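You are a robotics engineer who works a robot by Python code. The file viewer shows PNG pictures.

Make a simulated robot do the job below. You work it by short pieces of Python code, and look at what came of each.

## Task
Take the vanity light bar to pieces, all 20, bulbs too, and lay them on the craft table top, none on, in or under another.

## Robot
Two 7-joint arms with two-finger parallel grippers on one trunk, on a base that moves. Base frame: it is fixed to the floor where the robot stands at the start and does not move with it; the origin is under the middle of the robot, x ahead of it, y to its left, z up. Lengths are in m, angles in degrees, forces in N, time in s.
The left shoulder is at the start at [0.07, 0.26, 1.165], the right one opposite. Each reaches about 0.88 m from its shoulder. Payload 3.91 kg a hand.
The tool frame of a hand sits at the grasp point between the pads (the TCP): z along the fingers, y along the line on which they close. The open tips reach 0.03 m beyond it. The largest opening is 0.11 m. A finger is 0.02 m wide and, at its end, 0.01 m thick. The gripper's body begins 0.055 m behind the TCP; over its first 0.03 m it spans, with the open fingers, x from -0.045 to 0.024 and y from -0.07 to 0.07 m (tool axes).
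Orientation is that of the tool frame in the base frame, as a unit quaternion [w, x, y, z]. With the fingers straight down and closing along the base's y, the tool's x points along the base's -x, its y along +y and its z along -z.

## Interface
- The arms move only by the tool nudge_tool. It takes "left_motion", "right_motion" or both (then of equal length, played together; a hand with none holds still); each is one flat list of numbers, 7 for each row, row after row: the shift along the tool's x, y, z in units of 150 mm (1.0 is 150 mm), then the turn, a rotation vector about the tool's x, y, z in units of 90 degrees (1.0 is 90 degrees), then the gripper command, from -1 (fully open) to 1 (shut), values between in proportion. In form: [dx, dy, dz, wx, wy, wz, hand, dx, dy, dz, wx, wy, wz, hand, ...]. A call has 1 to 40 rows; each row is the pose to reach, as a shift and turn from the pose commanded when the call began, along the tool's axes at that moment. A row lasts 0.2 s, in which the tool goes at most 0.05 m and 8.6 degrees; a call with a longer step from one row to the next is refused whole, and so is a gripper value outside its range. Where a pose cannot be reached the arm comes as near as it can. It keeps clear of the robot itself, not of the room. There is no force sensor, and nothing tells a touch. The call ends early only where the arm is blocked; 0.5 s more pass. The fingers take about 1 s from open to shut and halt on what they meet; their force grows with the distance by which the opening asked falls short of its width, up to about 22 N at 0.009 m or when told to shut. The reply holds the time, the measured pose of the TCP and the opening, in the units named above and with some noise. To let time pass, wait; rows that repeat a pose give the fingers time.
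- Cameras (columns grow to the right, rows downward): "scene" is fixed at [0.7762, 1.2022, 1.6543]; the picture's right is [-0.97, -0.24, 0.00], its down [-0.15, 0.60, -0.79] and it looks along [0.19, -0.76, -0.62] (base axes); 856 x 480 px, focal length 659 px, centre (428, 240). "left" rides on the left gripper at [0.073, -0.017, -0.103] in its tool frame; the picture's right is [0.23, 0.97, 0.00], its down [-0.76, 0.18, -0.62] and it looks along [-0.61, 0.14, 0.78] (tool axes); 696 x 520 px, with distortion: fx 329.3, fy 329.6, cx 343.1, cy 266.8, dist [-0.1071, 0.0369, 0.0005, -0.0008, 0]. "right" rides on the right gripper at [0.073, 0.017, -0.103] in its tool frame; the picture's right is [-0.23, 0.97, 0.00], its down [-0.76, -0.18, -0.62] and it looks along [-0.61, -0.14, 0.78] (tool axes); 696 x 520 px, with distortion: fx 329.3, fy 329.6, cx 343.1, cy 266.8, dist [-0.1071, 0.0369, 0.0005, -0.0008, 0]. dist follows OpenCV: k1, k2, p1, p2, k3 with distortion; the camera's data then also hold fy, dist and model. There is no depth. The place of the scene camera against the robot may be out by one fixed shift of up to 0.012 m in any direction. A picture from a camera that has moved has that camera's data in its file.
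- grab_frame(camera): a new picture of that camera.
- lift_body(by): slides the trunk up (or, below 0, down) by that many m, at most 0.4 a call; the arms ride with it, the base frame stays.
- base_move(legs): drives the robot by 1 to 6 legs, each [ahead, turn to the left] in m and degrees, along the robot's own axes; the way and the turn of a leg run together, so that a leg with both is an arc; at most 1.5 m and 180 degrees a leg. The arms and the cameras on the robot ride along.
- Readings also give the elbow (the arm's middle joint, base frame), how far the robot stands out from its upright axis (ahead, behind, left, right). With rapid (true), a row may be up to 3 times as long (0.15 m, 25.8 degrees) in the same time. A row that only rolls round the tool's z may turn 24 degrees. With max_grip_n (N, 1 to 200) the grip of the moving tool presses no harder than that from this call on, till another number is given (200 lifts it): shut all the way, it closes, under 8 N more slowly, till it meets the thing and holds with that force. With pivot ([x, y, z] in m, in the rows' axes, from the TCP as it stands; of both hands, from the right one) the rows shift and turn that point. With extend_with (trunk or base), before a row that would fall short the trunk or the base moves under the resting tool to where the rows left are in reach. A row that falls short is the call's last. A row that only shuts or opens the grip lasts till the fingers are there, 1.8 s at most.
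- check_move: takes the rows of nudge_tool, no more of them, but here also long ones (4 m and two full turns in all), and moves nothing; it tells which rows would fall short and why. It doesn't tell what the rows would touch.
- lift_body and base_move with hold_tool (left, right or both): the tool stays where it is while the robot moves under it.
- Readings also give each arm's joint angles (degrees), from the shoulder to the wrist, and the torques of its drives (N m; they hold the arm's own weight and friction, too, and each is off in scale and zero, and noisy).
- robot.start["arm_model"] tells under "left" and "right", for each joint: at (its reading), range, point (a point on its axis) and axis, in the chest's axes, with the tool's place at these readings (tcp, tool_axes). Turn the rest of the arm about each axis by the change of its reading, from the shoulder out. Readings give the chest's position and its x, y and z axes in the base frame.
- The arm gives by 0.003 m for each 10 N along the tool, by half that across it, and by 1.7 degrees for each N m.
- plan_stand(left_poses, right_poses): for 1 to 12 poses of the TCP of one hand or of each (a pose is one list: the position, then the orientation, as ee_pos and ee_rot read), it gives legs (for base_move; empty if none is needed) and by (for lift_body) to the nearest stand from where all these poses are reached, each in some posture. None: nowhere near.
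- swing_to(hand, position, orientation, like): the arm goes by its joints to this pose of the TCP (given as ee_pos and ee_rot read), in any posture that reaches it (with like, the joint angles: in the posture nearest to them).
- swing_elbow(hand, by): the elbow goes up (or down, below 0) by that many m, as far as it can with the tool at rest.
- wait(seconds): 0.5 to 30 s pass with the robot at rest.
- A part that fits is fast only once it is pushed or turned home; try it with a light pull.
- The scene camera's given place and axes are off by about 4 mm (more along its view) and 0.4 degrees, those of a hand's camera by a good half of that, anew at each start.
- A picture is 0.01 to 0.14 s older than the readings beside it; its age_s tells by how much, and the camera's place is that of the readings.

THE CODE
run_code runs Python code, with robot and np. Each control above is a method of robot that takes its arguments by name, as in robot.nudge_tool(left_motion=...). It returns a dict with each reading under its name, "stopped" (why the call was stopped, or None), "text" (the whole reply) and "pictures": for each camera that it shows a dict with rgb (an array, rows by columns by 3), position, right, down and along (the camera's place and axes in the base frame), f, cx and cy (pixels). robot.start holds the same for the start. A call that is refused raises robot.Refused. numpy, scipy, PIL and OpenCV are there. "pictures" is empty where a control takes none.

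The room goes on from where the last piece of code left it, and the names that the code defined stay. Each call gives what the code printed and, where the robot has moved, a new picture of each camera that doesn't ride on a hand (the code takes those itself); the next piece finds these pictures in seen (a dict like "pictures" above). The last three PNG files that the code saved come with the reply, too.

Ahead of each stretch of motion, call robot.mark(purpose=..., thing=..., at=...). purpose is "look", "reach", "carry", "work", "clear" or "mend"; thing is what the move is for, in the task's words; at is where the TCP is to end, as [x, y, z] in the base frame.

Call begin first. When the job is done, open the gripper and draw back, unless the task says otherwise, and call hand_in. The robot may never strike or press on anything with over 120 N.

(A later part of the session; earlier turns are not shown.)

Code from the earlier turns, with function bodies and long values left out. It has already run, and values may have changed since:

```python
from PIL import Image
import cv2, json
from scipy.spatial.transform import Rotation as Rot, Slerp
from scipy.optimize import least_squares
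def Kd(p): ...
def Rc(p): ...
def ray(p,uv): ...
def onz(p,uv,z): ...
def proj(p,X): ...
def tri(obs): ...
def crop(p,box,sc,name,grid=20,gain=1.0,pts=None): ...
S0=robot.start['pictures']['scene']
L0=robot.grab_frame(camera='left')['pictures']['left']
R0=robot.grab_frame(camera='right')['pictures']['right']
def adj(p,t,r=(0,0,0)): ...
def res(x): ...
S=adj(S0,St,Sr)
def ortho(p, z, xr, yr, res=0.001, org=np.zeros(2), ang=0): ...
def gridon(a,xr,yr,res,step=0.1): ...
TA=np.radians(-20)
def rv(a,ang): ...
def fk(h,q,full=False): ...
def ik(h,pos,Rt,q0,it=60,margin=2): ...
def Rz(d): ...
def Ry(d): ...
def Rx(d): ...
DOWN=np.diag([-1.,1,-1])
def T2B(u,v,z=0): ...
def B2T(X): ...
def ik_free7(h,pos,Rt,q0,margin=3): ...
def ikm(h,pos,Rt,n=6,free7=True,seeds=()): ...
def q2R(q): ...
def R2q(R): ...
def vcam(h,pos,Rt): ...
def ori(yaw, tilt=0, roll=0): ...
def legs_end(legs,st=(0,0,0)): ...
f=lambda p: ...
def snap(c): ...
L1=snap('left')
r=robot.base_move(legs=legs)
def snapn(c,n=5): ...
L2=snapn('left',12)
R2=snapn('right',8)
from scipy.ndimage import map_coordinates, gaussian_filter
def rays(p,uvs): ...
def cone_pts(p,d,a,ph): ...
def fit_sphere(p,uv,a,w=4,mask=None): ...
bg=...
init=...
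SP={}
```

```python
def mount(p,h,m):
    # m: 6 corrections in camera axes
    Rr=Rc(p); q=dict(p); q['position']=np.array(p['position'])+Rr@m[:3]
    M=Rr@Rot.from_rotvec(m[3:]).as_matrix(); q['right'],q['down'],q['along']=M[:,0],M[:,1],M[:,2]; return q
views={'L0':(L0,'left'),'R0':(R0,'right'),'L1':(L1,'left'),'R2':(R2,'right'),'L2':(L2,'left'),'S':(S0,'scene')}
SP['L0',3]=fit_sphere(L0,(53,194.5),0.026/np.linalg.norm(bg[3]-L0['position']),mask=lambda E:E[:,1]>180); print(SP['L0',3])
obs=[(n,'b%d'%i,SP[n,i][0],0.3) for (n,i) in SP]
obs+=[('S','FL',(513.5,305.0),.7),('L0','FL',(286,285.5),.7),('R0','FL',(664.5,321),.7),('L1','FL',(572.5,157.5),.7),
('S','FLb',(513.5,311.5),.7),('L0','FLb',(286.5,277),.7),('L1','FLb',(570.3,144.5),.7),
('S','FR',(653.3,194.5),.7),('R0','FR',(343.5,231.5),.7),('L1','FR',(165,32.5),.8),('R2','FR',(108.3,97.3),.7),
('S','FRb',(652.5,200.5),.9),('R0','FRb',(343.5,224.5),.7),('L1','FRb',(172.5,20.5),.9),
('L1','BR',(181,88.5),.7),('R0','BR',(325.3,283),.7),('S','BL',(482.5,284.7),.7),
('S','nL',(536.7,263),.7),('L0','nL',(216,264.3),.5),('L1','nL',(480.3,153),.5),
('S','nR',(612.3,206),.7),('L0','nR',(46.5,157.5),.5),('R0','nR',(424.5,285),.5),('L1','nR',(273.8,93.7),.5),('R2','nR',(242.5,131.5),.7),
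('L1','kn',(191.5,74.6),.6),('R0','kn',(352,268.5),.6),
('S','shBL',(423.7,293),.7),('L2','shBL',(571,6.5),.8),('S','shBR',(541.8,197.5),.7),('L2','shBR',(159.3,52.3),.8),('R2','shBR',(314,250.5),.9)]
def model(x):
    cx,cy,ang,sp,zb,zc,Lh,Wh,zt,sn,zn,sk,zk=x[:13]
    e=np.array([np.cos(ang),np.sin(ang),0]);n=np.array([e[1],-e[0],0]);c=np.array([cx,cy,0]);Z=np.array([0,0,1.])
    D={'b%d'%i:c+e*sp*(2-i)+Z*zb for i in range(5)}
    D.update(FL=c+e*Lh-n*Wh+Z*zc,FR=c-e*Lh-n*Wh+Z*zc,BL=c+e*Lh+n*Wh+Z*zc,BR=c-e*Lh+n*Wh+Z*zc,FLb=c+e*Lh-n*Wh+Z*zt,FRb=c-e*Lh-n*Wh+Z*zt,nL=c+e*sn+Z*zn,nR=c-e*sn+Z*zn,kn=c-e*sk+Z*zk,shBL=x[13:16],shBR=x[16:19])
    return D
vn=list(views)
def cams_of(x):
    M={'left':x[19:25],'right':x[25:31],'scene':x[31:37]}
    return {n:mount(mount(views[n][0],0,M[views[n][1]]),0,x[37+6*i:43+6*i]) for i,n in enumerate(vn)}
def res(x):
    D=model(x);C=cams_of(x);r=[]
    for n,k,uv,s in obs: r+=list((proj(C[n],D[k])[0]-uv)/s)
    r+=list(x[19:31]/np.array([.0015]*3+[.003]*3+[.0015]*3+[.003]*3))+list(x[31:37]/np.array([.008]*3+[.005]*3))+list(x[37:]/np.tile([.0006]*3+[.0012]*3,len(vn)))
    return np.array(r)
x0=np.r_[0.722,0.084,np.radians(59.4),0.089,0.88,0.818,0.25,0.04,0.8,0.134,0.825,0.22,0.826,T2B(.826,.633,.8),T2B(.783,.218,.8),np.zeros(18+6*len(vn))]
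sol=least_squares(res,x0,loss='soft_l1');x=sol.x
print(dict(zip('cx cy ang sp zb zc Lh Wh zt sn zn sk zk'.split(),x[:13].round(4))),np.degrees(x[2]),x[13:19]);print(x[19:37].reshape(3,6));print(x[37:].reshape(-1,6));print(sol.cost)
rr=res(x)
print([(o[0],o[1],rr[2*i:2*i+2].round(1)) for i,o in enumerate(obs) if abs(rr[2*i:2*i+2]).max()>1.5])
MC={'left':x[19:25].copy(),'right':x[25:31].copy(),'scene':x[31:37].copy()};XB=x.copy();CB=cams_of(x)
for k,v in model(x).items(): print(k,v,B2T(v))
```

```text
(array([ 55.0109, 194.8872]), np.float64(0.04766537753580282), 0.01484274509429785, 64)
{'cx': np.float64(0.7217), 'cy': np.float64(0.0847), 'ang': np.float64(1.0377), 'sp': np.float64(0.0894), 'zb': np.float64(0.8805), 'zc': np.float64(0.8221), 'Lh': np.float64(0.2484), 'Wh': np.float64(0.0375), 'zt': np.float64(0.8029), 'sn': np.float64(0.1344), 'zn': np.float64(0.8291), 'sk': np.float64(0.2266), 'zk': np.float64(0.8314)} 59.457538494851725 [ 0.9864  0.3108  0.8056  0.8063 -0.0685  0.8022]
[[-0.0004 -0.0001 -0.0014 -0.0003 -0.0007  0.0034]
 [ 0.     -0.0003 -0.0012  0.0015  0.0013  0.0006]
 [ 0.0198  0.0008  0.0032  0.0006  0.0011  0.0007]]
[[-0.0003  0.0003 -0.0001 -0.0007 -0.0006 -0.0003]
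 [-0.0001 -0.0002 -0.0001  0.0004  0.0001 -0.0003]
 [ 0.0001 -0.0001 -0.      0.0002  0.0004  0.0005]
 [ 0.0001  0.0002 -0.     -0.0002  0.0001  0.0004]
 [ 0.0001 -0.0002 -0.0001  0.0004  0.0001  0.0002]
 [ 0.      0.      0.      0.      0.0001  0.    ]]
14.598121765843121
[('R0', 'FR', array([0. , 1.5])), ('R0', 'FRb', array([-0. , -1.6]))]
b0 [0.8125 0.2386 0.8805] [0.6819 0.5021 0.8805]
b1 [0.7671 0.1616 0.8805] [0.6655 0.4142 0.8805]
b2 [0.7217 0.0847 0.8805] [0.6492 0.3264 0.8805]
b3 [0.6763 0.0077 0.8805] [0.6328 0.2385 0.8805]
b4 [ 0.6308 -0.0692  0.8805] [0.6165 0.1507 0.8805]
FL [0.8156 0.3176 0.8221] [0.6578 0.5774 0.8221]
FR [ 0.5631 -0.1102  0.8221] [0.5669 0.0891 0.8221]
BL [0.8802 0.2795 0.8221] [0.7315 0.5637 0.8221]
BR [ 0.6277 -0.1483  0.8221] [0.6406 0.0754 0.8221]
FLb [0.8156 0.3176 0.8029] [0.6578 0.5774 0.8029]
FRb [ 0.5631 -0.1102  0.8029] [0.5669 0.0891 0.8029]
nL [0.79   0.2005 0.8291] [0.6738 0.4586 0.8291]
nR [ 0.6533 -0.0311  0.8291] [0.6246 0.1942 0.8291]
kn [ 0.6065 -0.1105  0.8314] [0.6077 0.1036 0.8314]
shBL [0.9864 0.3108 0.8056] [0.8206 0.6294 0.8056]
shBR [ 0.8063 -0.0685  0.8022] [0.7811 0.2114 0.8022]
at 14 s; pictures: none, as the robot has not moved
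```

```python
ZT=0.8025
TB=Rz(-20)
BC=B2T([XB[0],XB[1],0]); BANG=np.degrees(XB[2])+20-90   # bar centre, bar turn in the table frame
def barpt(s,n=0,z=0): return BC+Rz(BANG)@np.array([n,s,0])+[0,0,z]
SP_=0.0894; ZB=0.8805; RB=0.026
def pose(u,v,z,yaw,tilt=0,roll=0): return np.array([u,v,z,yaw,tilt,roll],float)
def PR(k): return TB@k[:3], TB@ori(*k[3:6])
def to_key(pos,Rt,yaw_near,tilt_near=0):
    M=TB.T@Rt@DOWN.T
    a=Rot.from_matrix(M).as_euler('ZYX',degrees=True); yaw=a[0]+360*np.round((yaw_near-a[0])/360)
    return np.r_[TB.T@pos,yaw,-a[1],a[2]]
LAST=r
def meas(h,r=None):
    r=r or LAST; return to_key(np.array(r[h+'_ee_pos']),q2R(r[h+'_ee_rot']),CUR[h][3])
CUR={'left':pose(0,0,0,-28),'right':pose(0,0,0,0)}
for h in CUR: CUR[h]=meas(h)
GW={'left':0.11,'right':0.11}   # commanded opening
print(CUR,BC,BANG)
def gcmd(w): return float(np.clip(1-2*w/0.11,-1,1))
def plan(h,wps,smooth=3,rot=8.0):
    # wps: (key, opening or None, step per row[, rot per row]); returns list of (key6, opening) per row
    pts=[np.r_[CUR[h],GW[h]]];ts=[0.]
    for w in wps:
        k=np.r_[w[0],pts[-1][6] if w[1] is None else w[1]]
        d=k-pts[-1]; rr=w[3] if len(w)>3 else rot
        if isinstance(w[2],str): n=float(w[2])
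        else: n=max(np.linalg.norm(d[:3])/w[2],(np.hypot(abs(d[3])+abs(d[5])*(abs(k[4])>5),d[4]) if abs(d[5])<1 else np.linalg.norm(d[3:6])*1.15)/rr,1e-3)
        pts.append(k);ts.append(ts[-1]+n)
    pts=np.array(pts);ts=np.array(ts)
    N=int(np.ceil(ts[-1]+smooth-1e-6)); sc=(N-smooth)/ts[-1] if N>smooth else 1; ts=ts*sc
    rows=[]
    for i in range(1,N+1):
        tt=i-np.linspace(0,smooth,25) if smooth else np.array([float(i)])
        rows.append([np.interp(tt,ts,pts[:,j]).mean() for j in range(7)])
    return np.array(rows)
def encode(h,rows,start=None):
    p0,R0_=PR(CUR[h] if start is None else start);out=[];prev=np.zeros(3)
    for k in rows:
        p,Rt=PR(k);w=Rot.from_matrix(R0_.T@Rt).as_rotvec();a=np.linalg.norm(w)
        if a>1e-9:
            c=[w/a*(a+2*np.pi*m) for m in (-1,0,1)];w=min(c,key=lambda z:np.linalg.norm(z-prev))
        prev=w
        out+=[float(z) for z in np.r_[R0_.T@(p-p0)/0.15,w/(np.pi/2),gcmd(k[6])]]
    return out
# ---- clearance model (table frame)
def boxpts(lo,hi,st=0.006):
    ax=[np.linspace(l,h,max(2,int(np.ceil((h-l)/st))+1)) for l,h in zip(lo,hi)]
    G=np.stack(np.meshgrid(*ax,indexing='ij'),-1).reshape(-1,3)
    m=((abs(G-lo)<1e-9)|(abs(G-hi)<1e-9)).any(1); return G[m]
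BODY=np.vstack([boxpts(np.array([-.045,-.07,-.085]),np.array([.024,.07,-.055]),.008),boxpts(np.array([-.05,-.065,-.2]),np.array([.05,.065,-.085]),.012)])
def handpts(h,w):
    s=-1 if h=='left' else 1
    F=np.vstack([boxpts(np.array([-.01,0,0.0]),np.array([.01,.011,.03]),.004),boxpts(np.array([-.012,0,-.055]),np.array([.012,.018,0.0]),.005)])
    cam=boxpts(np.array([.04,s*.017-.03,-.15]),np.array([.105,s*.017+.03,-.085]),.01)
    return np.vstack([F+[0,w/2,0],F*[1,-1,1]-[0,w/2,0],BODY,cam])
def sd_box(c,Rm,hs):
    c=np.array(c,float);hs=np.array(hs,float)
    def f(P):
        q=abs((P-c)@Rm)-hs; return np.linalg.norm(np.maximum(q,0),axis=1)+np.minimum(q.max(1),0)
    return f
def sd_sph(c,r):
    c=np.array(c,float); return lambda P: np.linalg.norm(P-c,axis=1)-r
def sd_cyl(c,r,z0,z1):
    c=np.array(c,float)
    def f(P):
        q=np.c_[np.linalg.norm(P[:,:2]-c[:2],axis=1)-r,abs(P[:,2]-(z0+z1)/2)-(z1-z0)/2]; return np.linalg.norm(np.maximum(q,0),axis=1)+np.minimum(q.max(1),0)
    return f
OB={}
OB['table']=sd_box([0.866,0.37,ZT-0.02],np.eye(3),[0.314,0.78,0.02])
OB['tray']=sd_box([0.905,0.858,ZT+0.006],np.eye(3),[0.268,0.207,0.008])
OB['bar']=sd_box(barpt(0,0,ZT+0.01),Rz(BANG),[0.0375,0.2485,0.01])
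shA=np.array([0.8206,0.6294,ZT]);shB=np.array([0.7811,0.2114,ZT]);e2=(shA-shB)/np.linalg.norm(shA-shB);e1=np.array([e2[1],-e2[0],0]);up=e1*0.5+np.array([0,0,0.866])
OB['sheet']=sd_box((shA+shB)/2+up*0.15,np.array([np.cross(e2,up),e2,up]).T,[0.002,0.21,0.15])
OB['sheetfoot']=sd_box((shA+shB)/2+e1*0.1,np.array([e1,e2,[0,0,1]]).T,[0.1,0.21,0.003])
OB['liptray']=sd_box([0.805,-0.165,ZT+0.006],np.eye(3),[0.095,0.2,0.008])
OB['lipsticks']=sd_box([0.80,-0.165,ZT+0.035],np.eye(3),[0.07,0.178,0.035])
OB['lipstand']=sd_box([0.625,-0.185,ZT+0.015],np.eye(3),[0.04,0.18,0.015])
OB['lipsheet']=sd_box([1.03,-0.19,ZT+0.13],Ry(30),[0.003,0.22,0.15])
SS=[SP_*(2-i) for i in range(5)]
for i in range(5):
    OB['bulb%d'%i]=sd_sph(barpt(SS[i],0,ZB),RB); OB['collar%d'%i]=sd_cyl(barpt(SS[i]),0.0255,0.822,0.843); OB['socket%d'%i]=sd_cyl(barpt(SS[i]),0.013,0.81,0.848)
OB['nutL']=sd_cyl(barpt(0.1344),0.008,0.822,0.836);OB['nutR']=sd_cyl(barpt(-0.1344),0.008,0.822,0.836);OB['knob']=sd_cyl(barpt(-0.2266),0.012,0.822,0.842)
def clear(h,rows,skip=(),wmin=0,extra=None,lim=0.012):
    best={}
    rows=np.vstack([np.r_[CUR[h],GW[h]],rows]); rows=np.vstack([rows[1:],(rows[1:]+rows[:-1])/2])
    for n,k in enumerate(rows):
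        Pp=handpts(h,max(k[6],wmin))
        if extra is not None: Pp=np.vstack([Pp,extra])
        W=k[:3]+Pp@ori(*k[3:6]).T
        for nm,f in OB.items():
            if nm in skip: continue
            d=f(W).min()
            if d<best.get(nm,(9,))[0]: best[nm]=(round(float(d),4),n%(len(rows)//2))
    return {k:v for k,v in best.items() if v[0]<lim}
def pad(a,n): return np.vstack([a]+[a[-1:]]*(n-len(a)))
def go(left=None,right=None,dry=False,sync=True,**kw):
    global LAST
    tr={h:t for h,t in (('left',left),('right',right)) if t is not None}
    n=max(len(t) for t in tr.values()); tr={h:pad(t,n) for h,t in tr.items()}
    if dry:
        rr=robot.check_move(**{h+'_motion':encode(h,t[np.unique(np.linspace(0,n-1,min(n,40)).round().astype(int))]) for h,t in tr.items()}); print(n,'rows;',rr['text'][:900]); return rr
    for a in range(0,n,40):
        rr=robot.nudge_tool(**{h+'_motion':encode(h,t[a:a+40]) for h,t in tr.items()},**kw); LAST=rr
        for h,t in tr.items(): CUR[h]=t[a:a+40][-1][:6].copy();GW[h]=t[a:a+40][-1][6]
        if rr['stopped']: print('STOPPED',rr['stopped']);break
    for h in tr:
        m=meas(h);e=m-CUR[h]
        print(h,'t=%.1f'%rr['time_s'],'at',m.round(4),'err mm',(e[:3]*1000).round(1),'deg',e[3:].round(2),'w',rr[h+'_grip_width'],'q',rr[h+'_joint angles'])
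        if rr['stopped']: CUR[h]=m
        elif sync and np.linalg.norm(e[:3])<0.003 and abs(e[3:]).max()<1: CUR[h]=CUR[h]+0.35*e
    if rr['stopped']: raise RuntimeError('stopped: '+rr['text'])
    return rr
def cam(h,n=3):
    p=snapn(h,n); q=mount(p,h,MC[h]); q['raw']=p; return q
def mark(purpose,thing,k): robot.mark(purpose=purpose,thing=thing,at=[round(float(z),4) for z in TB@np.array(k[:3])])
b=[barpt(s) for s in SS]
tl=plan('left',[(pose(b[0][0]+0.01,b[0][1],1.03,-130,0),0.08,0.04,16),(pose(b[0][0],b[0][1],0.955,-335,0),0.07,0.04,19)])
trr=plan('right',[(pose(b[4][0]+0.01,b[4][1]+0.06,1.01,-130,0),0.08,0.04,18),(pose(b[4][0],b[4][1],0.955,-345,0),0.07,0.04,19)])
print(clear('left',tl,lim=.03),clear('right',trr,lim=.03));go(tl,trr,dry=True)
```

```text
{'left': array([  0.7109,   0.495 ,   1.0693, -28.4911,  36.0965,   0.16  ]), 'right': array([ 0.6399,  0.2819,  1.0203, -0.3944, -0.    ,  0.    ])} [0.6492 0.3264 0.    ] -10.542461505148282
{} {}
22 rows; every row is in reach
at 14 s; pictures: scene
```

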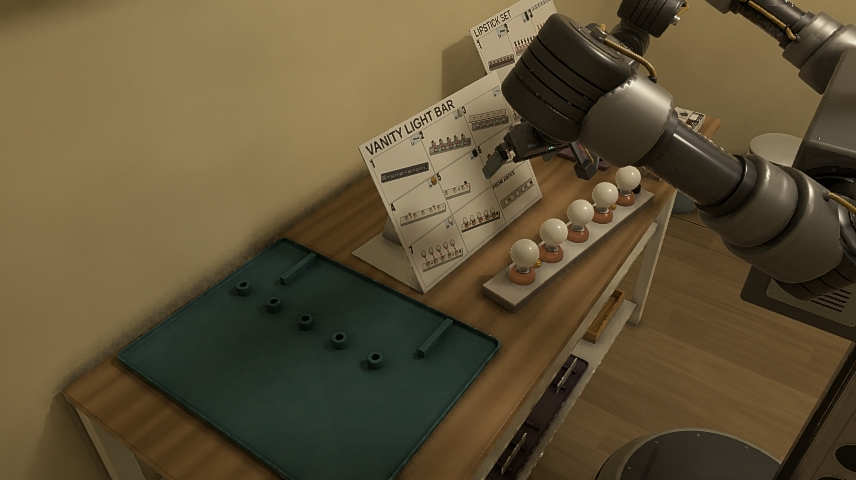

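```python
mark('reach','end bulbs',tl[-1])
go(tl,trr,rapid=True)
Lh=cam('left');Rh=cam('right')
def sph_est(p,Xt,rad=RB):
    Xb=TB@Xt; uv=proj(p,Xb)[0]; a=np.arcsin(rad/np.linalg.norm(Xb-p['position']))
    uv,a,e,n=fit_sphere(p,uv,a,w=6); o,d=ray(p,uv)
    return B2T(o+d*rad/np.sin(a)),B2T(onz(p,uv,Xt[2])),round(e,2),n
for p,ids in ((Lh,[0,1]),(Rh,[4,3])):
    for i in ids: print(i,barpt(SS[i],0,ZB),sph_est(p,barpt(SS[i],0,ZB)))
Image.fromarray(np.hstack([Lh['rgb'],Rh['rgb']])).save('a.png')
```

```text
left t=18.8 at [   0.6828    0.5021    0.9568 -334.7274    0.1197    0.1092] err mm [ 0.9 -0.   1.8] deg [0.27 0.12 0.11] w 0.071 q [121.7, 13.2, -128.6, 110.2, -51.8, 19.2, -151.5]
right t=18.8 at [   0.6161    0.1509    0.9553 -345.0439    0.1094    0.1195] err mm [-0.3  0.3  0.3] deg [-0.04  0.11  0.12] w 0.0705 q [113.7, 32.4, -111.8, 127.9, -71.0, 10.4, 168.1]
0 [0.6819 0.5022 0.8805] (array([0.6828, 0.504 , 0.8815]), array([0.6831, 0.5043, 0.8805]), 0.04, 55)
1 [0.6655 0.4143 0.8805] (array([0.6664, 0.4162, 0.8814]), array([0.6666, 0.416 , 0.8805]), 0.04, 64)
4 [0.6165 0.1506 0.8805] (array([0.6177, 0.1498, 0.8795]), array([0.6173, 0.1498, 0.8805]), 0.03, 68)
3 [0.6328 0.2385 0.8805] (array([0.6342, 0.2377, 0.8795]), array([0.6337, 0.2372, 0.8805]), 0.11, 41)
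at 19 s; pictures: scene, a.png
```

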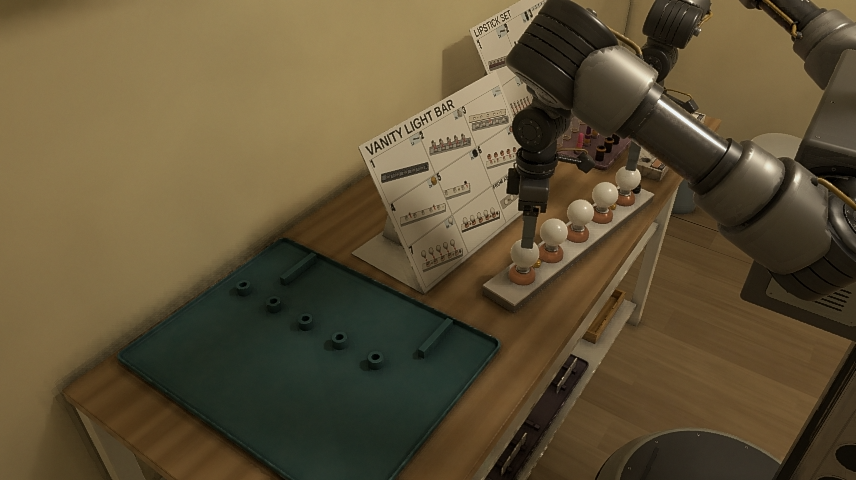

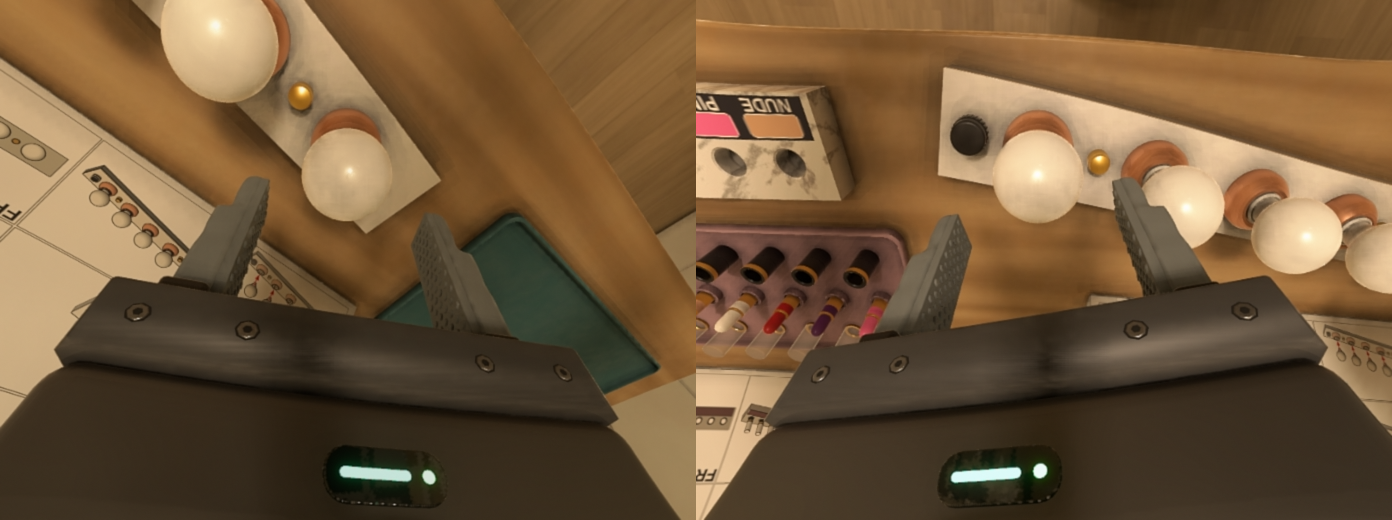

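```python
def toolcam(h):
    # nominal camera in the tool frame with my mount correction
    s=-1 if h=='left' else 1
    c=dict(L0 if h=='left' else R0); c['position']=CT[h][0]; M=CT[h][1]; c['right'],c['down'],c['along']=M[:,0],M[:,1],M[:,2]
    return mount(c,h,MC[h])
CT={}
for h,p in (('left',Lh),('right',Rh)):
    Rt=q2R(LAST[h+'_ee_rot']); Rt=Rt; pr=p['raw']
    print(h,Rt.T@(pr['position']-LAST[h+'_ee_pos'])); print(Rt.T@Rc(pr))
    s=-1 if h=='left' else 1
    CT[h]=(np.array([0.073,s*0.0172,-0.103]),Rt.T@Rc(pr))
out=[]
for h,p in (('left',Lh),('right',Rh)):
    w=LAST[h+'_grip_width']/2
    pts=[[x,y,z] for x in(-.01,.01) for y in (-w-.01,-w,w,w+.01) for z in (0.03,)]+[[x,y,z] for x in(-.01,.01) for y in (-w,w) for z in (0.015,0,-.02)]
    out.append(crop(p,(190,150,510,330),4,'x.png',gain=1.3,pts=proj(toolcam(h),pts)))
Image.fromarray(np.vstack(out)).save('a.png')
xr,yr=(0.5,0.95),(-0.1,1.2)
Image.fromarray(np.vstack([gridon(ortho(p,ZT,xr,yr,0.0009,ang=TA),xr,yr,0.0009,0.05) for p in (Lh,Rh,mount(S0,0,MC['scene']))])).save('b.png')
```

```text
left [ 0.0721 -0.0172 -0.1037]
[[ 0.2287 -0.7618 -0.6062]
 [ 0.9735  0.1787  0.1427]
 [-0.0004 -0.6227  0.7824]]
right [ 0.0719  0.0159 -0.1026]
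[[-0.2262 -0.7632 -0.6053]
 [ 0.9741 -0.1769 -0.1409]
 [ 0.0005 -0.6215  0.7835]]
at 19 s; pictures: x.png, a.png, b.png
```

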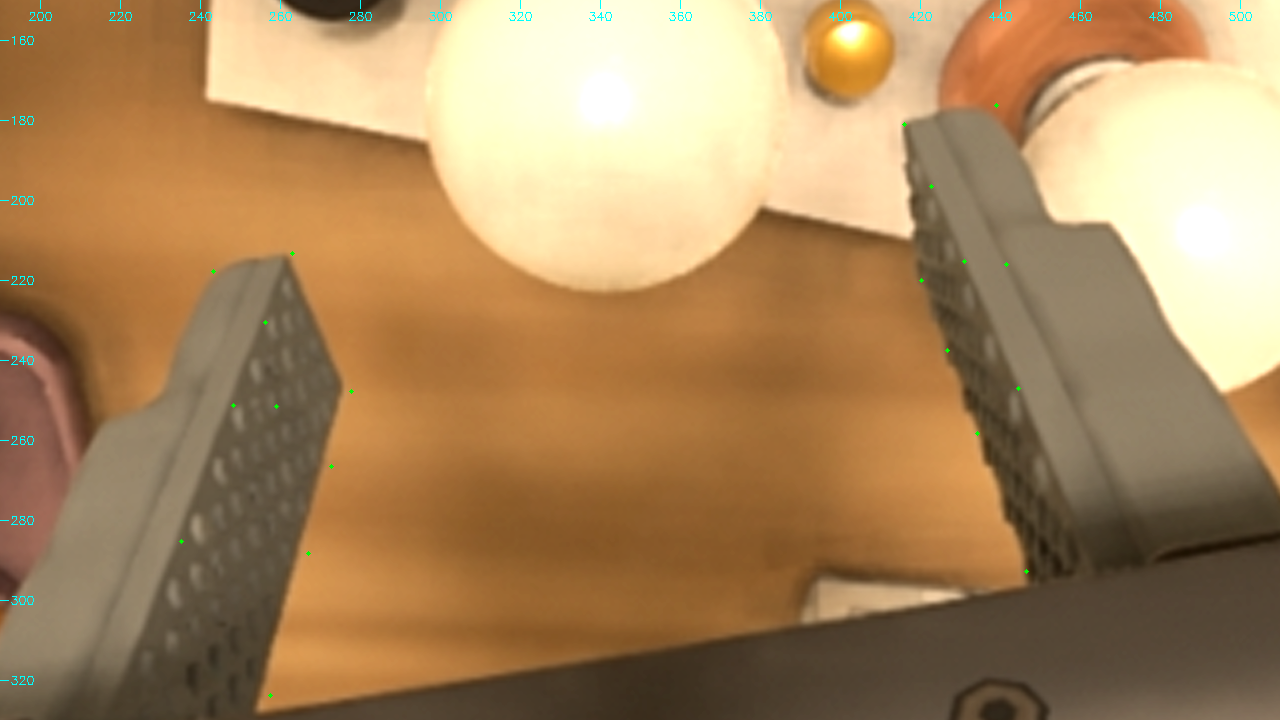

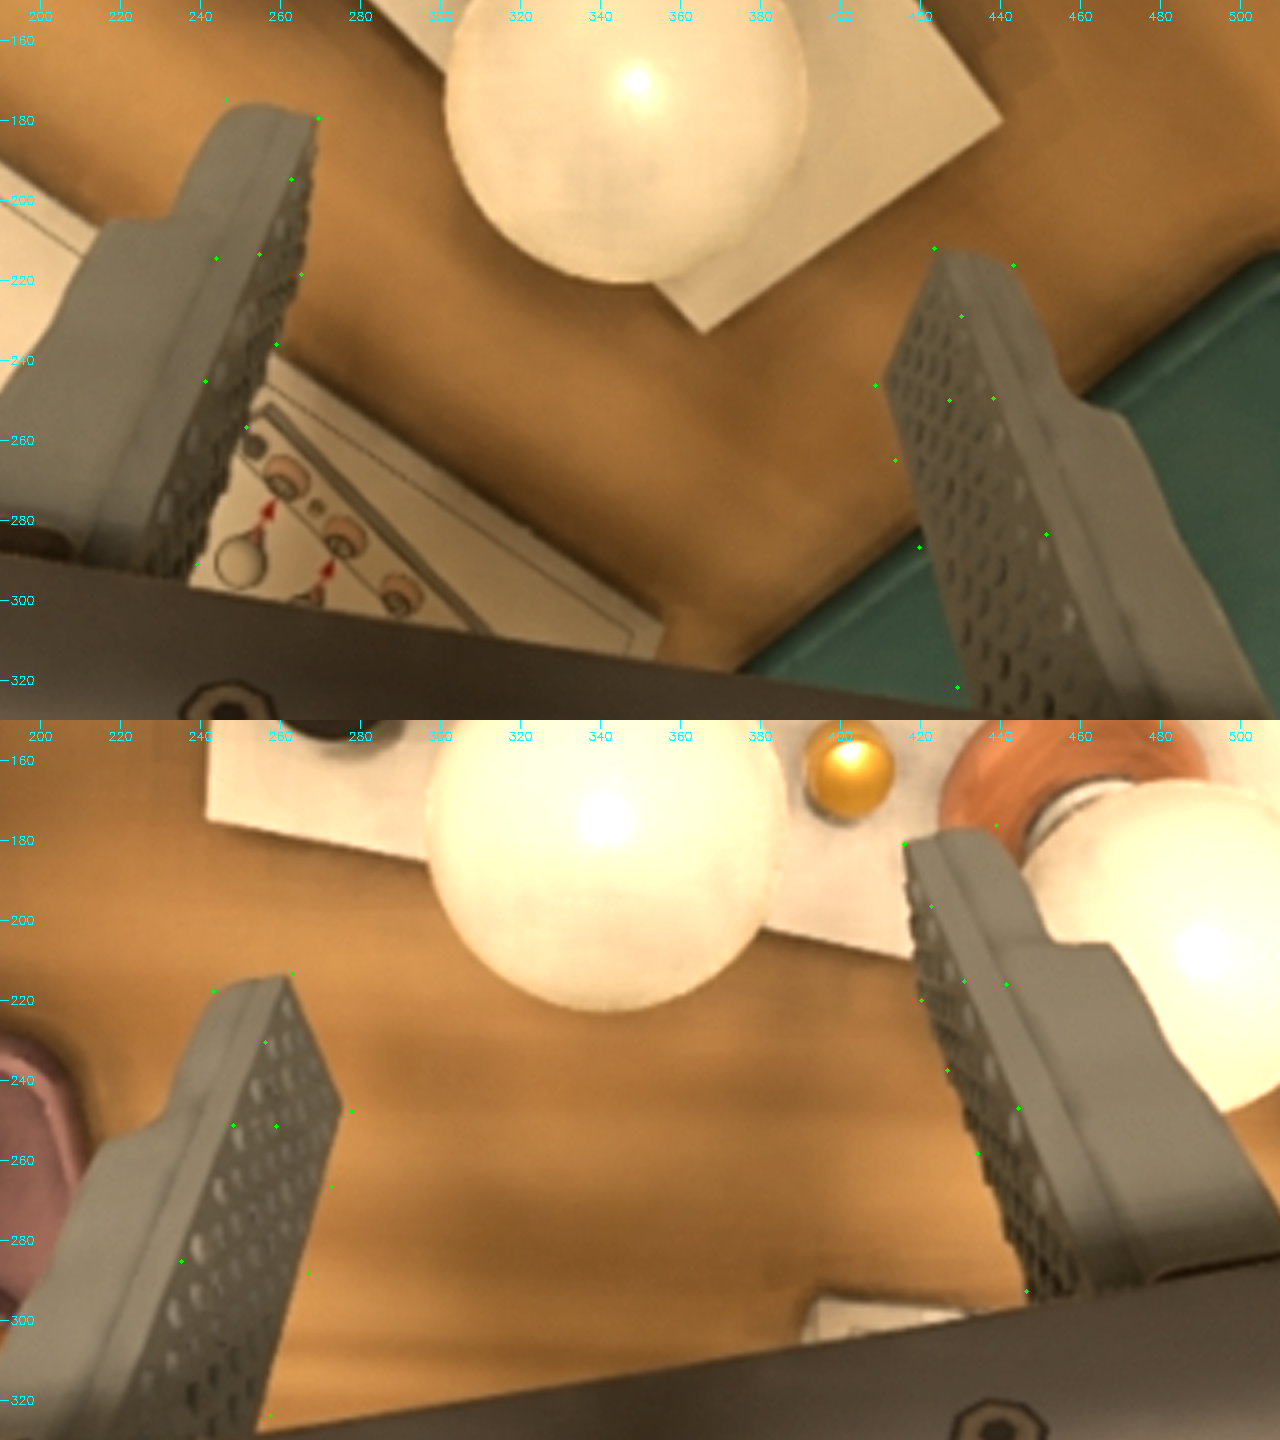

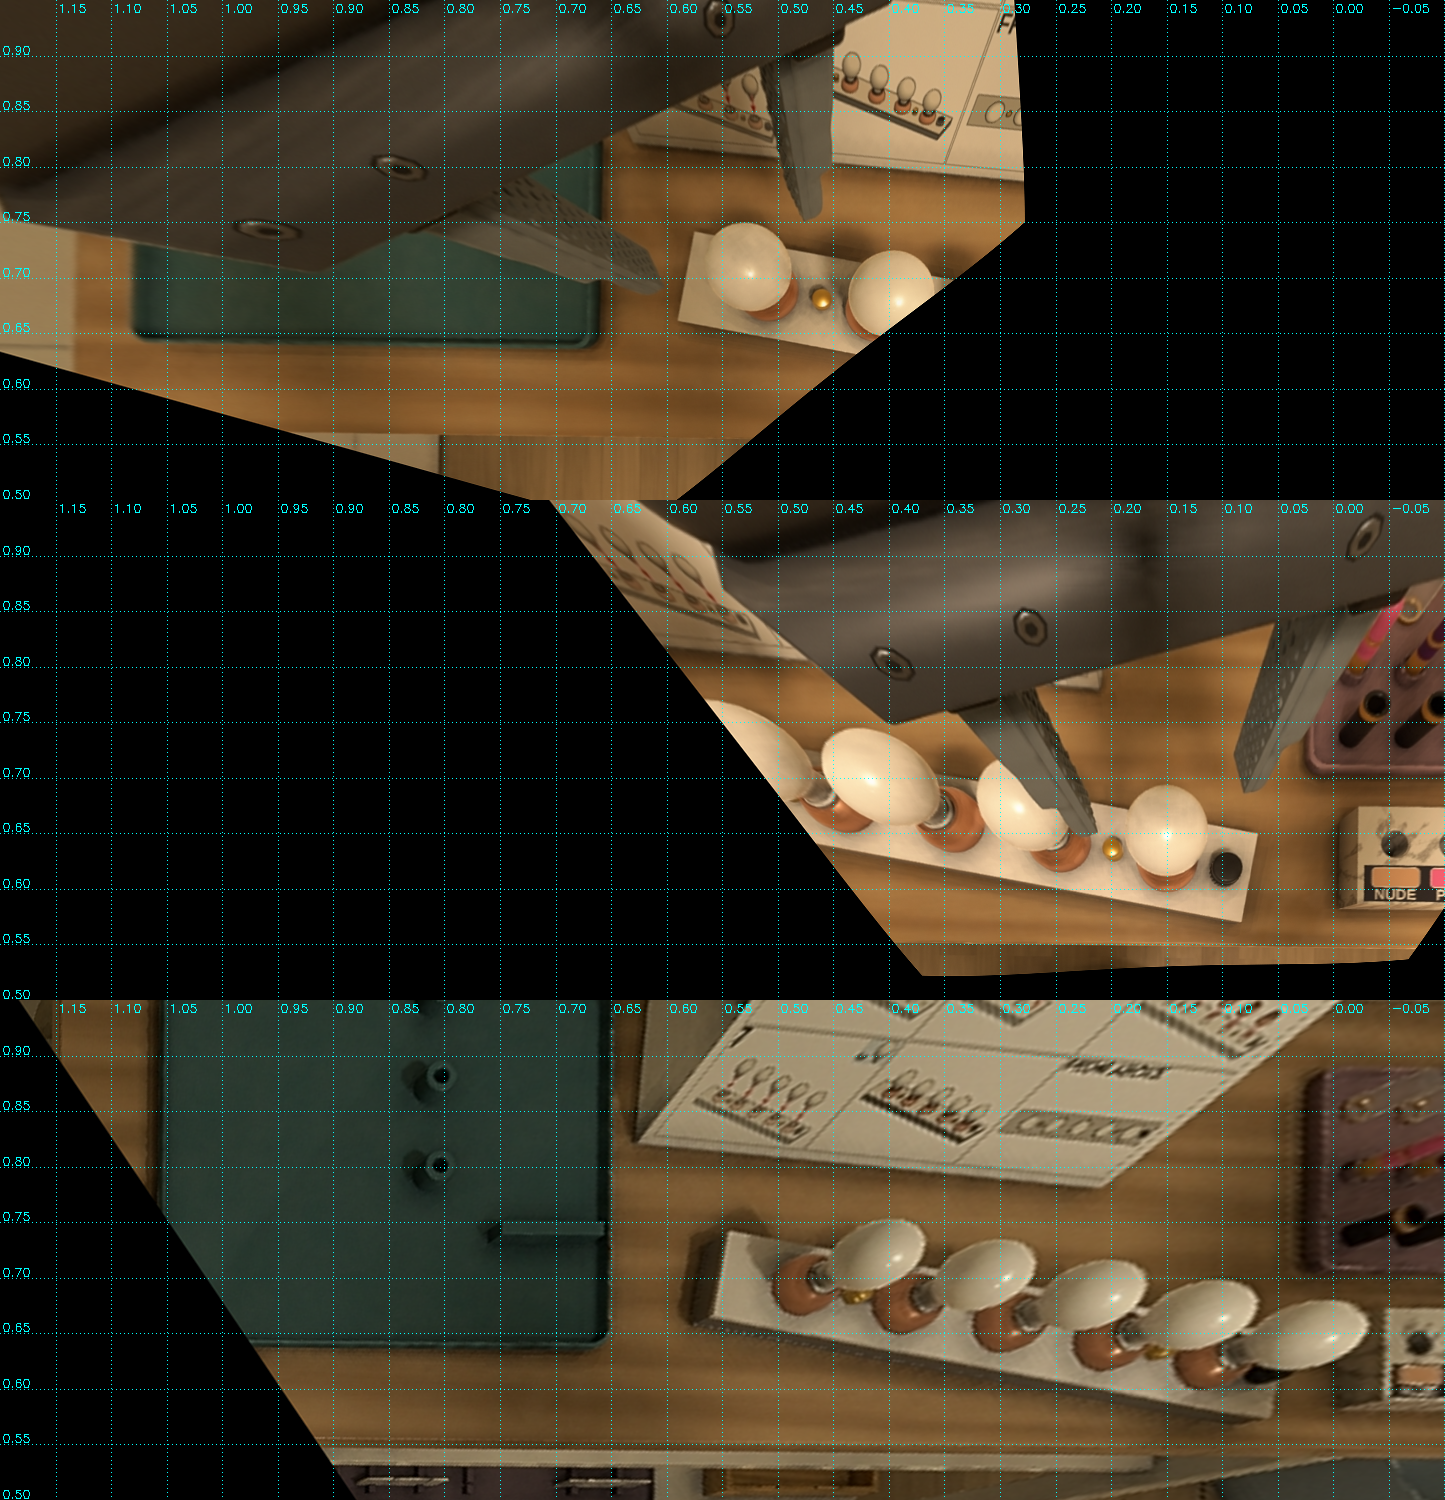

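```python
def handpts(h,w):
    s=-1 if h=='left' else 1
    F=np.vstack([boxpts(np.array([-.01,0,0.01]),np.array([.01,.0105,.03]),.004),boxpts(np.array([-.0105,0,-.055]),np.array([.0105,.021,0.009]),.005)])
    cam_=boxpts(np.array([.04,s*.017-.03,-.15]),np.array([.105,s*.017+.03,-.085]),.01)
    return np.vstack([F+[0,w/2,0],F*[1,-1,1]-[0,w/2,0],BODY,cam_])
OB['table']=sd_box([0.868,0.365,ZT-0.02],np.eye(3),[0.314,0.775,0.02])
def grip(h,w,n=1): 
    return np.array([np.r_[CUR[h],w]]*n)
def then(h,rows,w,n=1): return np.vstack([rows]+[np.r_[rows[-1][:6],w]]*n)
def scene():
    p=snapn('scene',4); q=mount(p,'scene',MC['scene']); return q
g0=np.array([0.6824,0.5031]); 
CUR['left']
tl=plan('left',[(pose(*g0,0.925,-335),0.068,0.025),(pose(*g0,0.8945,-335),0.066,0.018)],smooth=2)
print(clear('left',tl))
mark('reach','bulb 1',tl[-1])
go(then('left',tl,0.0),max_grip_n=12,sync=False)
A1=cam('left');SA1=scene();tq1=LAST['left_joint torques']
mark('work','bulb 1',CUR['left'])
k=CUR['left'].copy();k[3]=-290
go(plan('left',[(k,None,0.01,14)],smooth=2),sync=False)
A2=cam('left');SA2=scene();print(tq1,LAST['left_joint torques'])
Image.fromarray(np.hstack([A1['rgb'],A2['rgb']])).save('a.png')
Image.fromarray(np.hstack([crop(p,(470,200,590,320),6,'x.png',gain=1.3) for p in (SA1,SA2)])).save('b.png')
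```

```text
{'bulb0': (0.0064, 4)}
left t=22.0 at [   0.6835    0.5035    0.8953 -335.0705   -0.1046    0.2339] err mm [1.1 0.4 0.8] deg [-0.07 -0.1   0.23] w 0.0509 q [114.2, 12.2, -130.9, 108.6, -50.0, 12.2, -152.7]
left t=23.5 at [   0.683     0.5039    0.8956 -289.8416   -0.0066    0.2561] err mm [0.6 0.8 1.1] deg [ 0.16 -0.01  0.26] w 0.0509 q [110.2, 15.1, -123.8, 107.9, -57.6, 10.5, -109.6]
[29.08, -0.32, 4.78, -2.09, 0.25, -0.03, -0.14] [27.94, 0.05, 5.0, -1.33, 0.31, -0.23, -0.19]
at 23 s; pictures: scene, a.png, x.png, b.png
```

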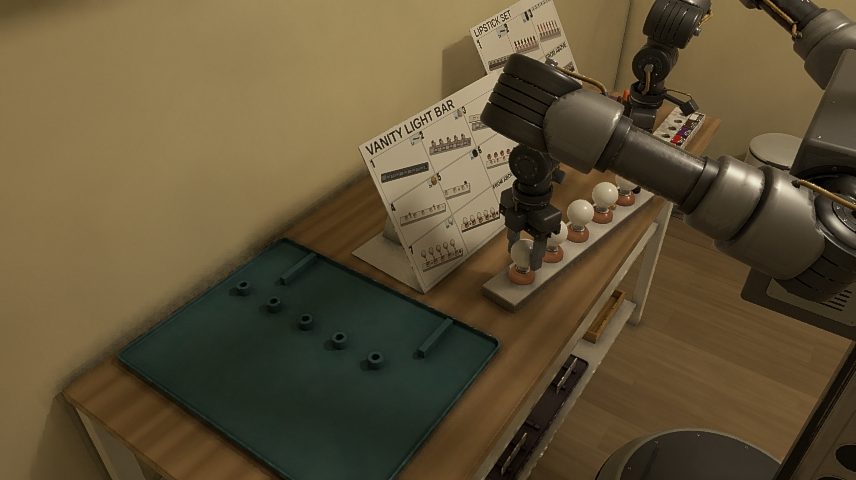

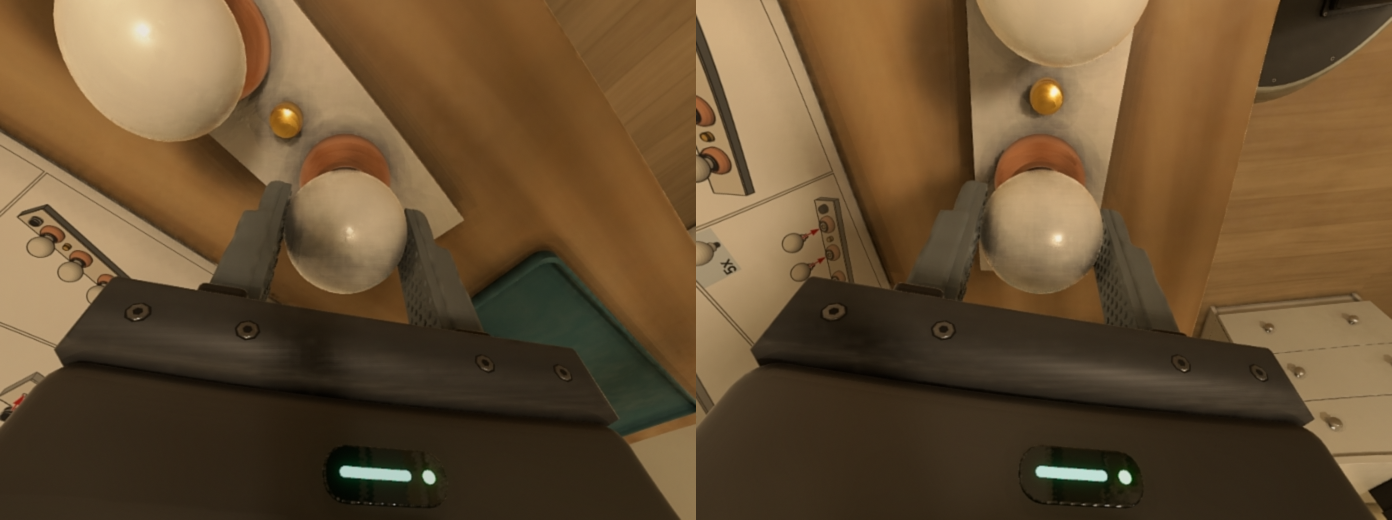

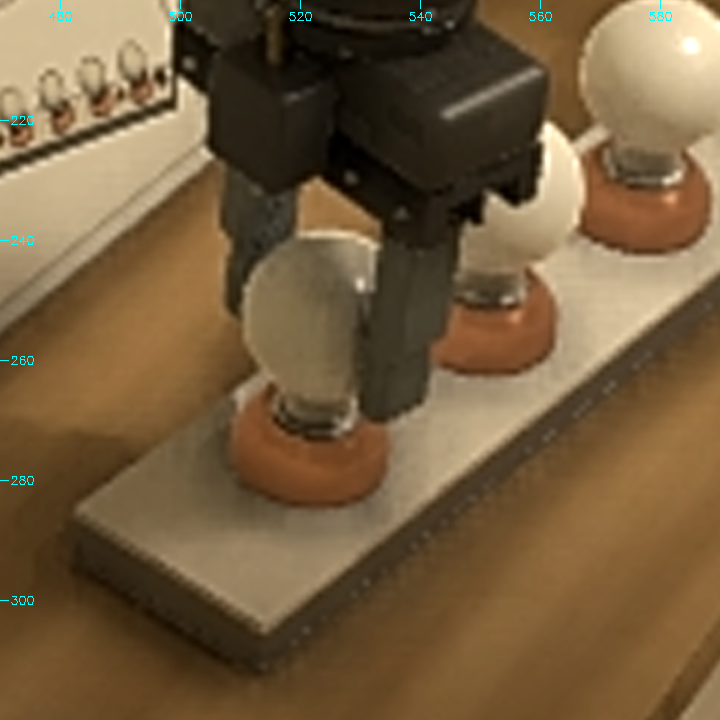

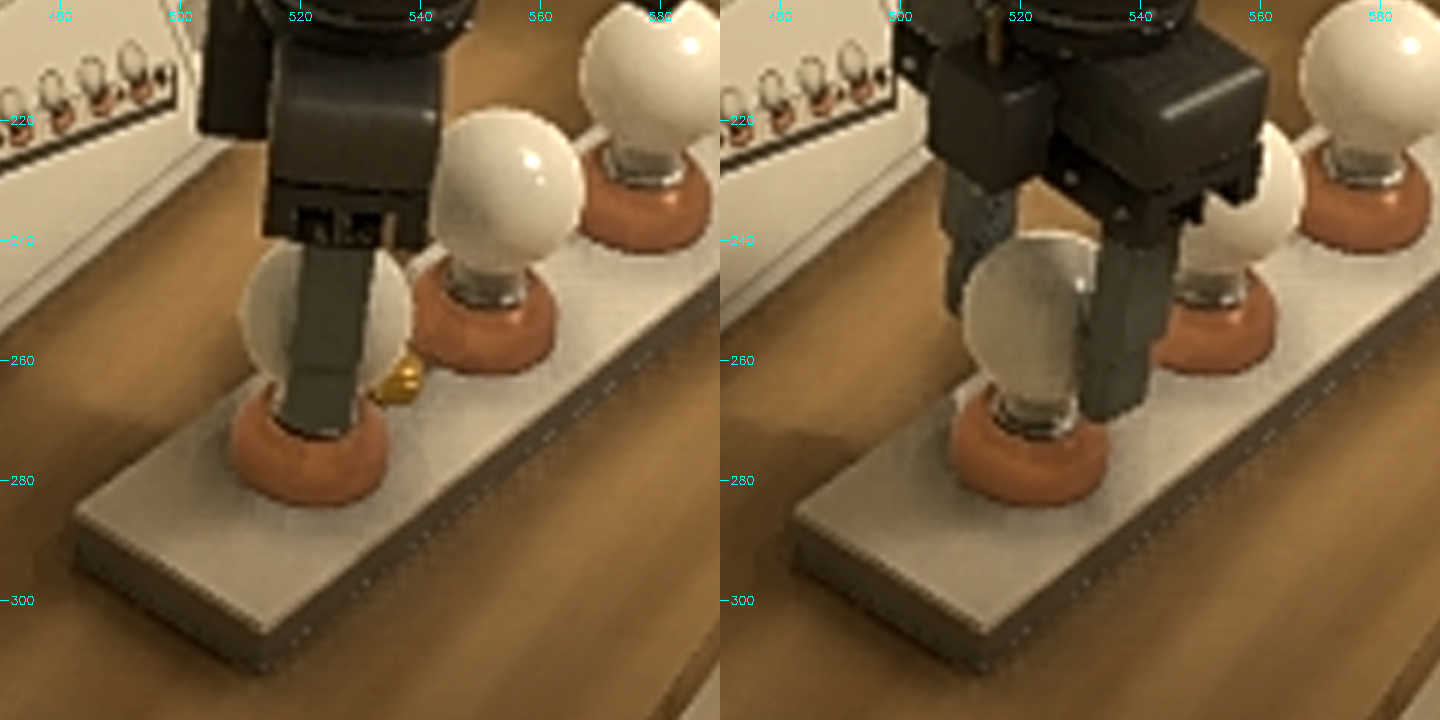

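```python
def shift(pa,pb,box):
    x0,y0,x1,y1=box
    f=lambda p: cv2.GaussianBlur(np.log(p['rgb'].astype(np.float32).mean(2)+8),(0,0),0.7)
    a=f(pa);bb=f(pb)
    g=lambda I:(I-cv2.GaussianBlur(I,(0,0),3))
    a=g(a);bb=g(bb)
    M=np.array([[1,0,x0],[0,1,y0]],np.float32)
    try: cc,M=cv2.findTransformECC(a[y0:y1,x0:x1].copy(),bb,M,cv2.MOTION_TRANSLATION,(3,100,1e-6),None,1)
    except cv2.error: return None
    return np.array([M[0,2]-x0,M[1,2]-y0]).round(2),round(cc,3)
ENDL=(478,280,530,306)
print(shift(S0,SA1,ENDL),shift(SA1,SA2,ENDL))
k=CUR['left'].copy();k[3]=-215
k2=k.copy();k2[2]+=0.0025
k[2]+=0.0005
go(plan('left',[(k,None,0.01,20),(k2,None,'1')],smooth=1),sync=False,rapid=True)
A3=cam('left');SA3=scene();print(LAST['left_joint torques'])
print(shift(SA1,SA3,ENDL), shift(SA1,SA3,(506,272,538,288)))
Image.fromarray(np.hstack([A2['rgb'],A3['rgb']])).save('a.png')
Image.fromarray(np.hstack([crop(p,(470,200,590,320),6,'a2.jpg',gain=1.3) for p in (SA2,SA3)])).save('b.png')
```

```text
(array([-0.04,  0.17], dtype=float32), 0.958) (array([-0.02,  0.07], dtype=float32), 0.989)
left t=25.3 at [   0.6818    0.5044    0.8968 -214.9235    0.3132   -0.354 ] err mm [-0.6  1.3 -0.2] deg [ 0.08  0.31 -0.35] w 0.0509 q [105.9, 17.2, -116.3, 107.3, -65.5, 8.3, -36.2]
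[31.64, -0.67, 6.33, -1.29, 0.49, -0.41, -0.23]
(array([ 0.01, -0.16], dtype=float32), 0.985) (array([-0.04, -0.01], dtype=float32), 0.958)
at 25 s; pictures: scene, a.png, b.png
```

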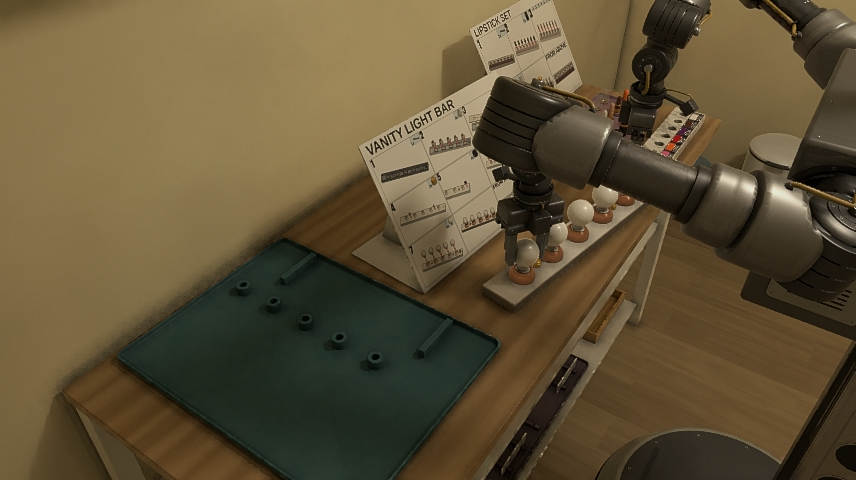

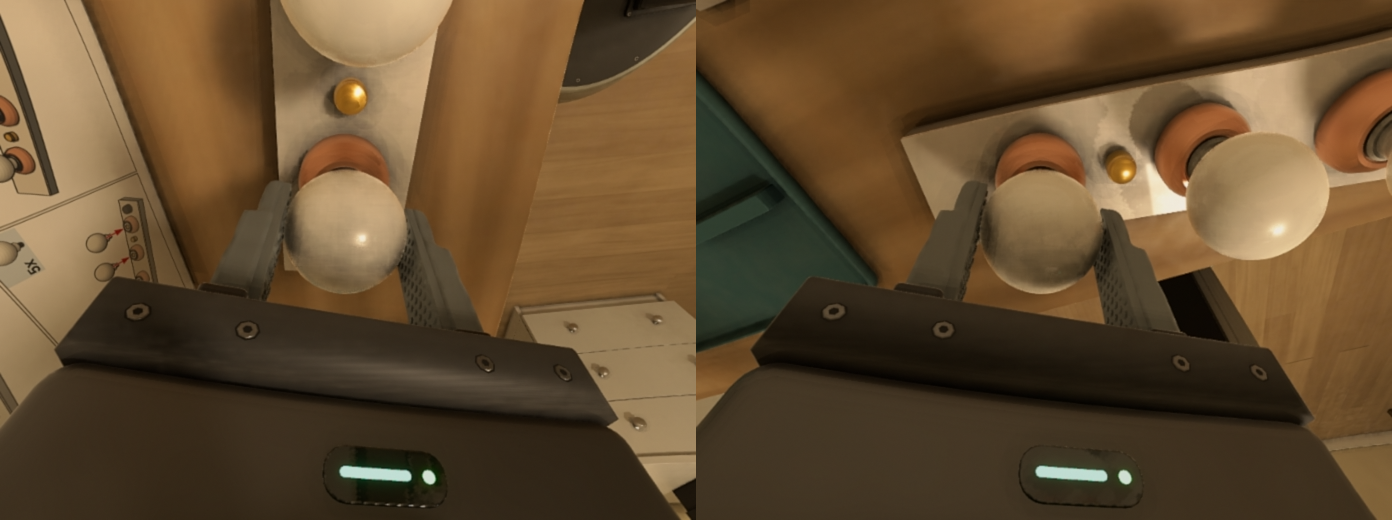

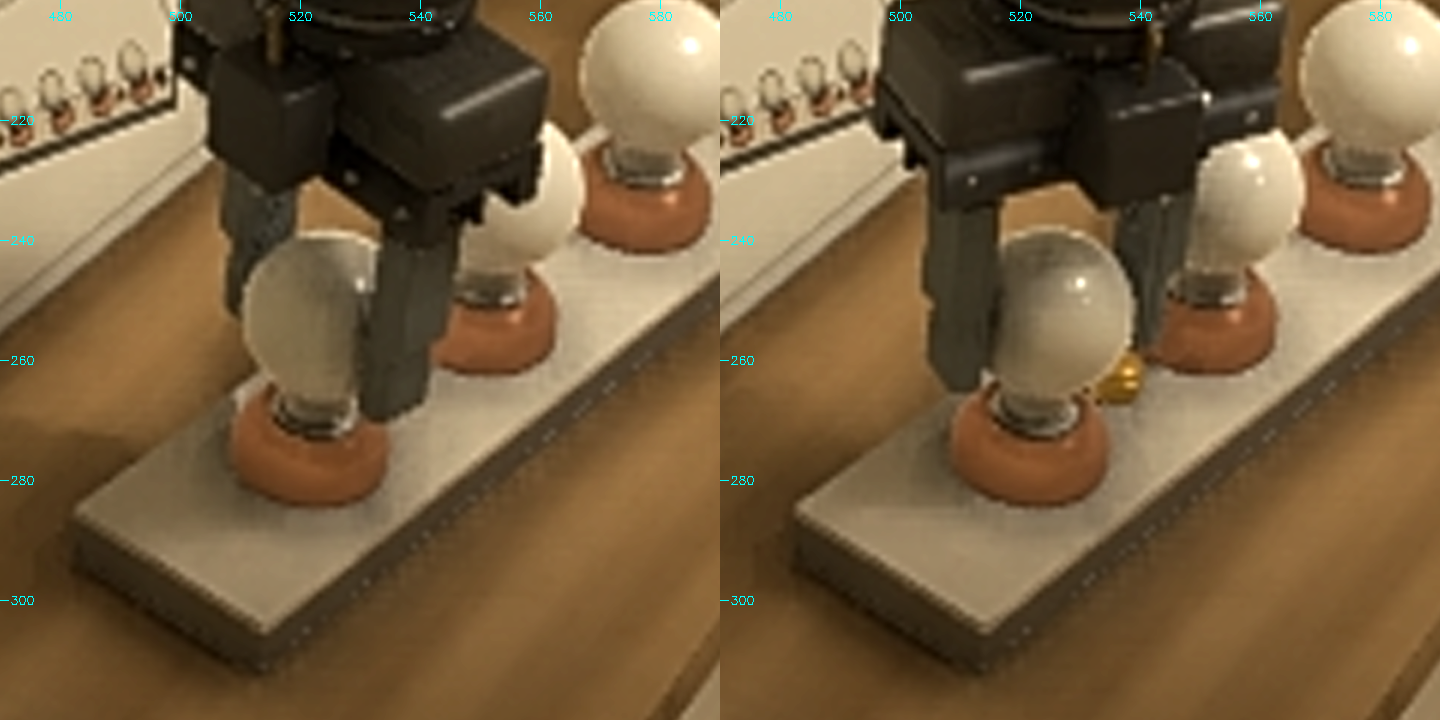

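```python
Sm=mount(S0,'scene',MC['scene'])
print('px per mm up',proj(Sm,TB@barpt(SS[0],0,ZB+0.001))-proj(Sm,TB@barpt(SS[0],0,ZB)))
def topedge(p,u0,v0):
    g=p['rgb'].astype(float)[...,2]; col=g[v0-4:v0+5,u0-1:u0+2].mean(1); return col.round()
for p in (Sm,SA2,SA3): print(topedge(p,524,239))
for p in (A1,A2,A3):
    print(sph_est(p,barpt(SS[0],0,ZB)),sph_est(p,barpt(SS[1],0,ZB)), B2T(p['position']))
for p in (A1,A2,A3):
    uv=proj(p,TB@barpt(SS[0],0,ZB))[0]; print(fit_sphere(p,uv,np.arcsin(RB/np.linalg.norm(TB@barpt(SS[0],0,ZB)-p['position'])),w=6))
Image.fromarray(np.hstack([crop(p,(285,120,405,200),4.3,'a2.jpg',gain=1.5) for p in (A1,A2,A3)])).save('b.png')
```

```text
px per mm up [[ 0.0492 -0.4195]]
[ 56.  56.  54.  54. 144. 131. 128. 129. 129.]
[ 53.  52.  51.  71. 118.  54.  54.  57.  51.]
[53. 52. 55. 89. 53. 45. 45. 38. 46.]
(array([0.6833, 0.5031, 0.8803]), array([0.6832, 0.503 , 0.8805]), 0.06, 75) (array([0.6663, 0.4161, 0.8802]), array([0.6662, 0.4162, 0.8805]), 0.06, 62) [0.6243 0.4553 0.9988]
(array([0.6822, 0.5028, 0.8811]), array([0.6822, 0.5032, 0.8805]), 0.15, 71) (array([0.6658, 0.4153, 0.8814]), array([0.6657, 0.4152, 0.8805]), 0.13, 30) [0.6743 0.4273 0.9998]
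(array([0.6833, 0.5032, 0.8817]), array([0.6826, 0.5034, 0.8805]), 0.12, 57) (array([0.6665, 0.4159, 0.8799]), array([0.667 , 0.4162, 0.8805]), 0.11, 56) [0.754  0.475  1.0002]
(array([344.8204, 232.0935]), np.float64(0.1856893766433388), 0.06112144572764411, 75)
(array([344.8097, 232.1201]), np.float64(0.185619001077822), 0.14603948301192116, 71)
(array([344.8819, 232.0728]), np.float64(0.18563166163998115), 0.12285763564717767, 57)
at 25 s; pictures: b.png
```

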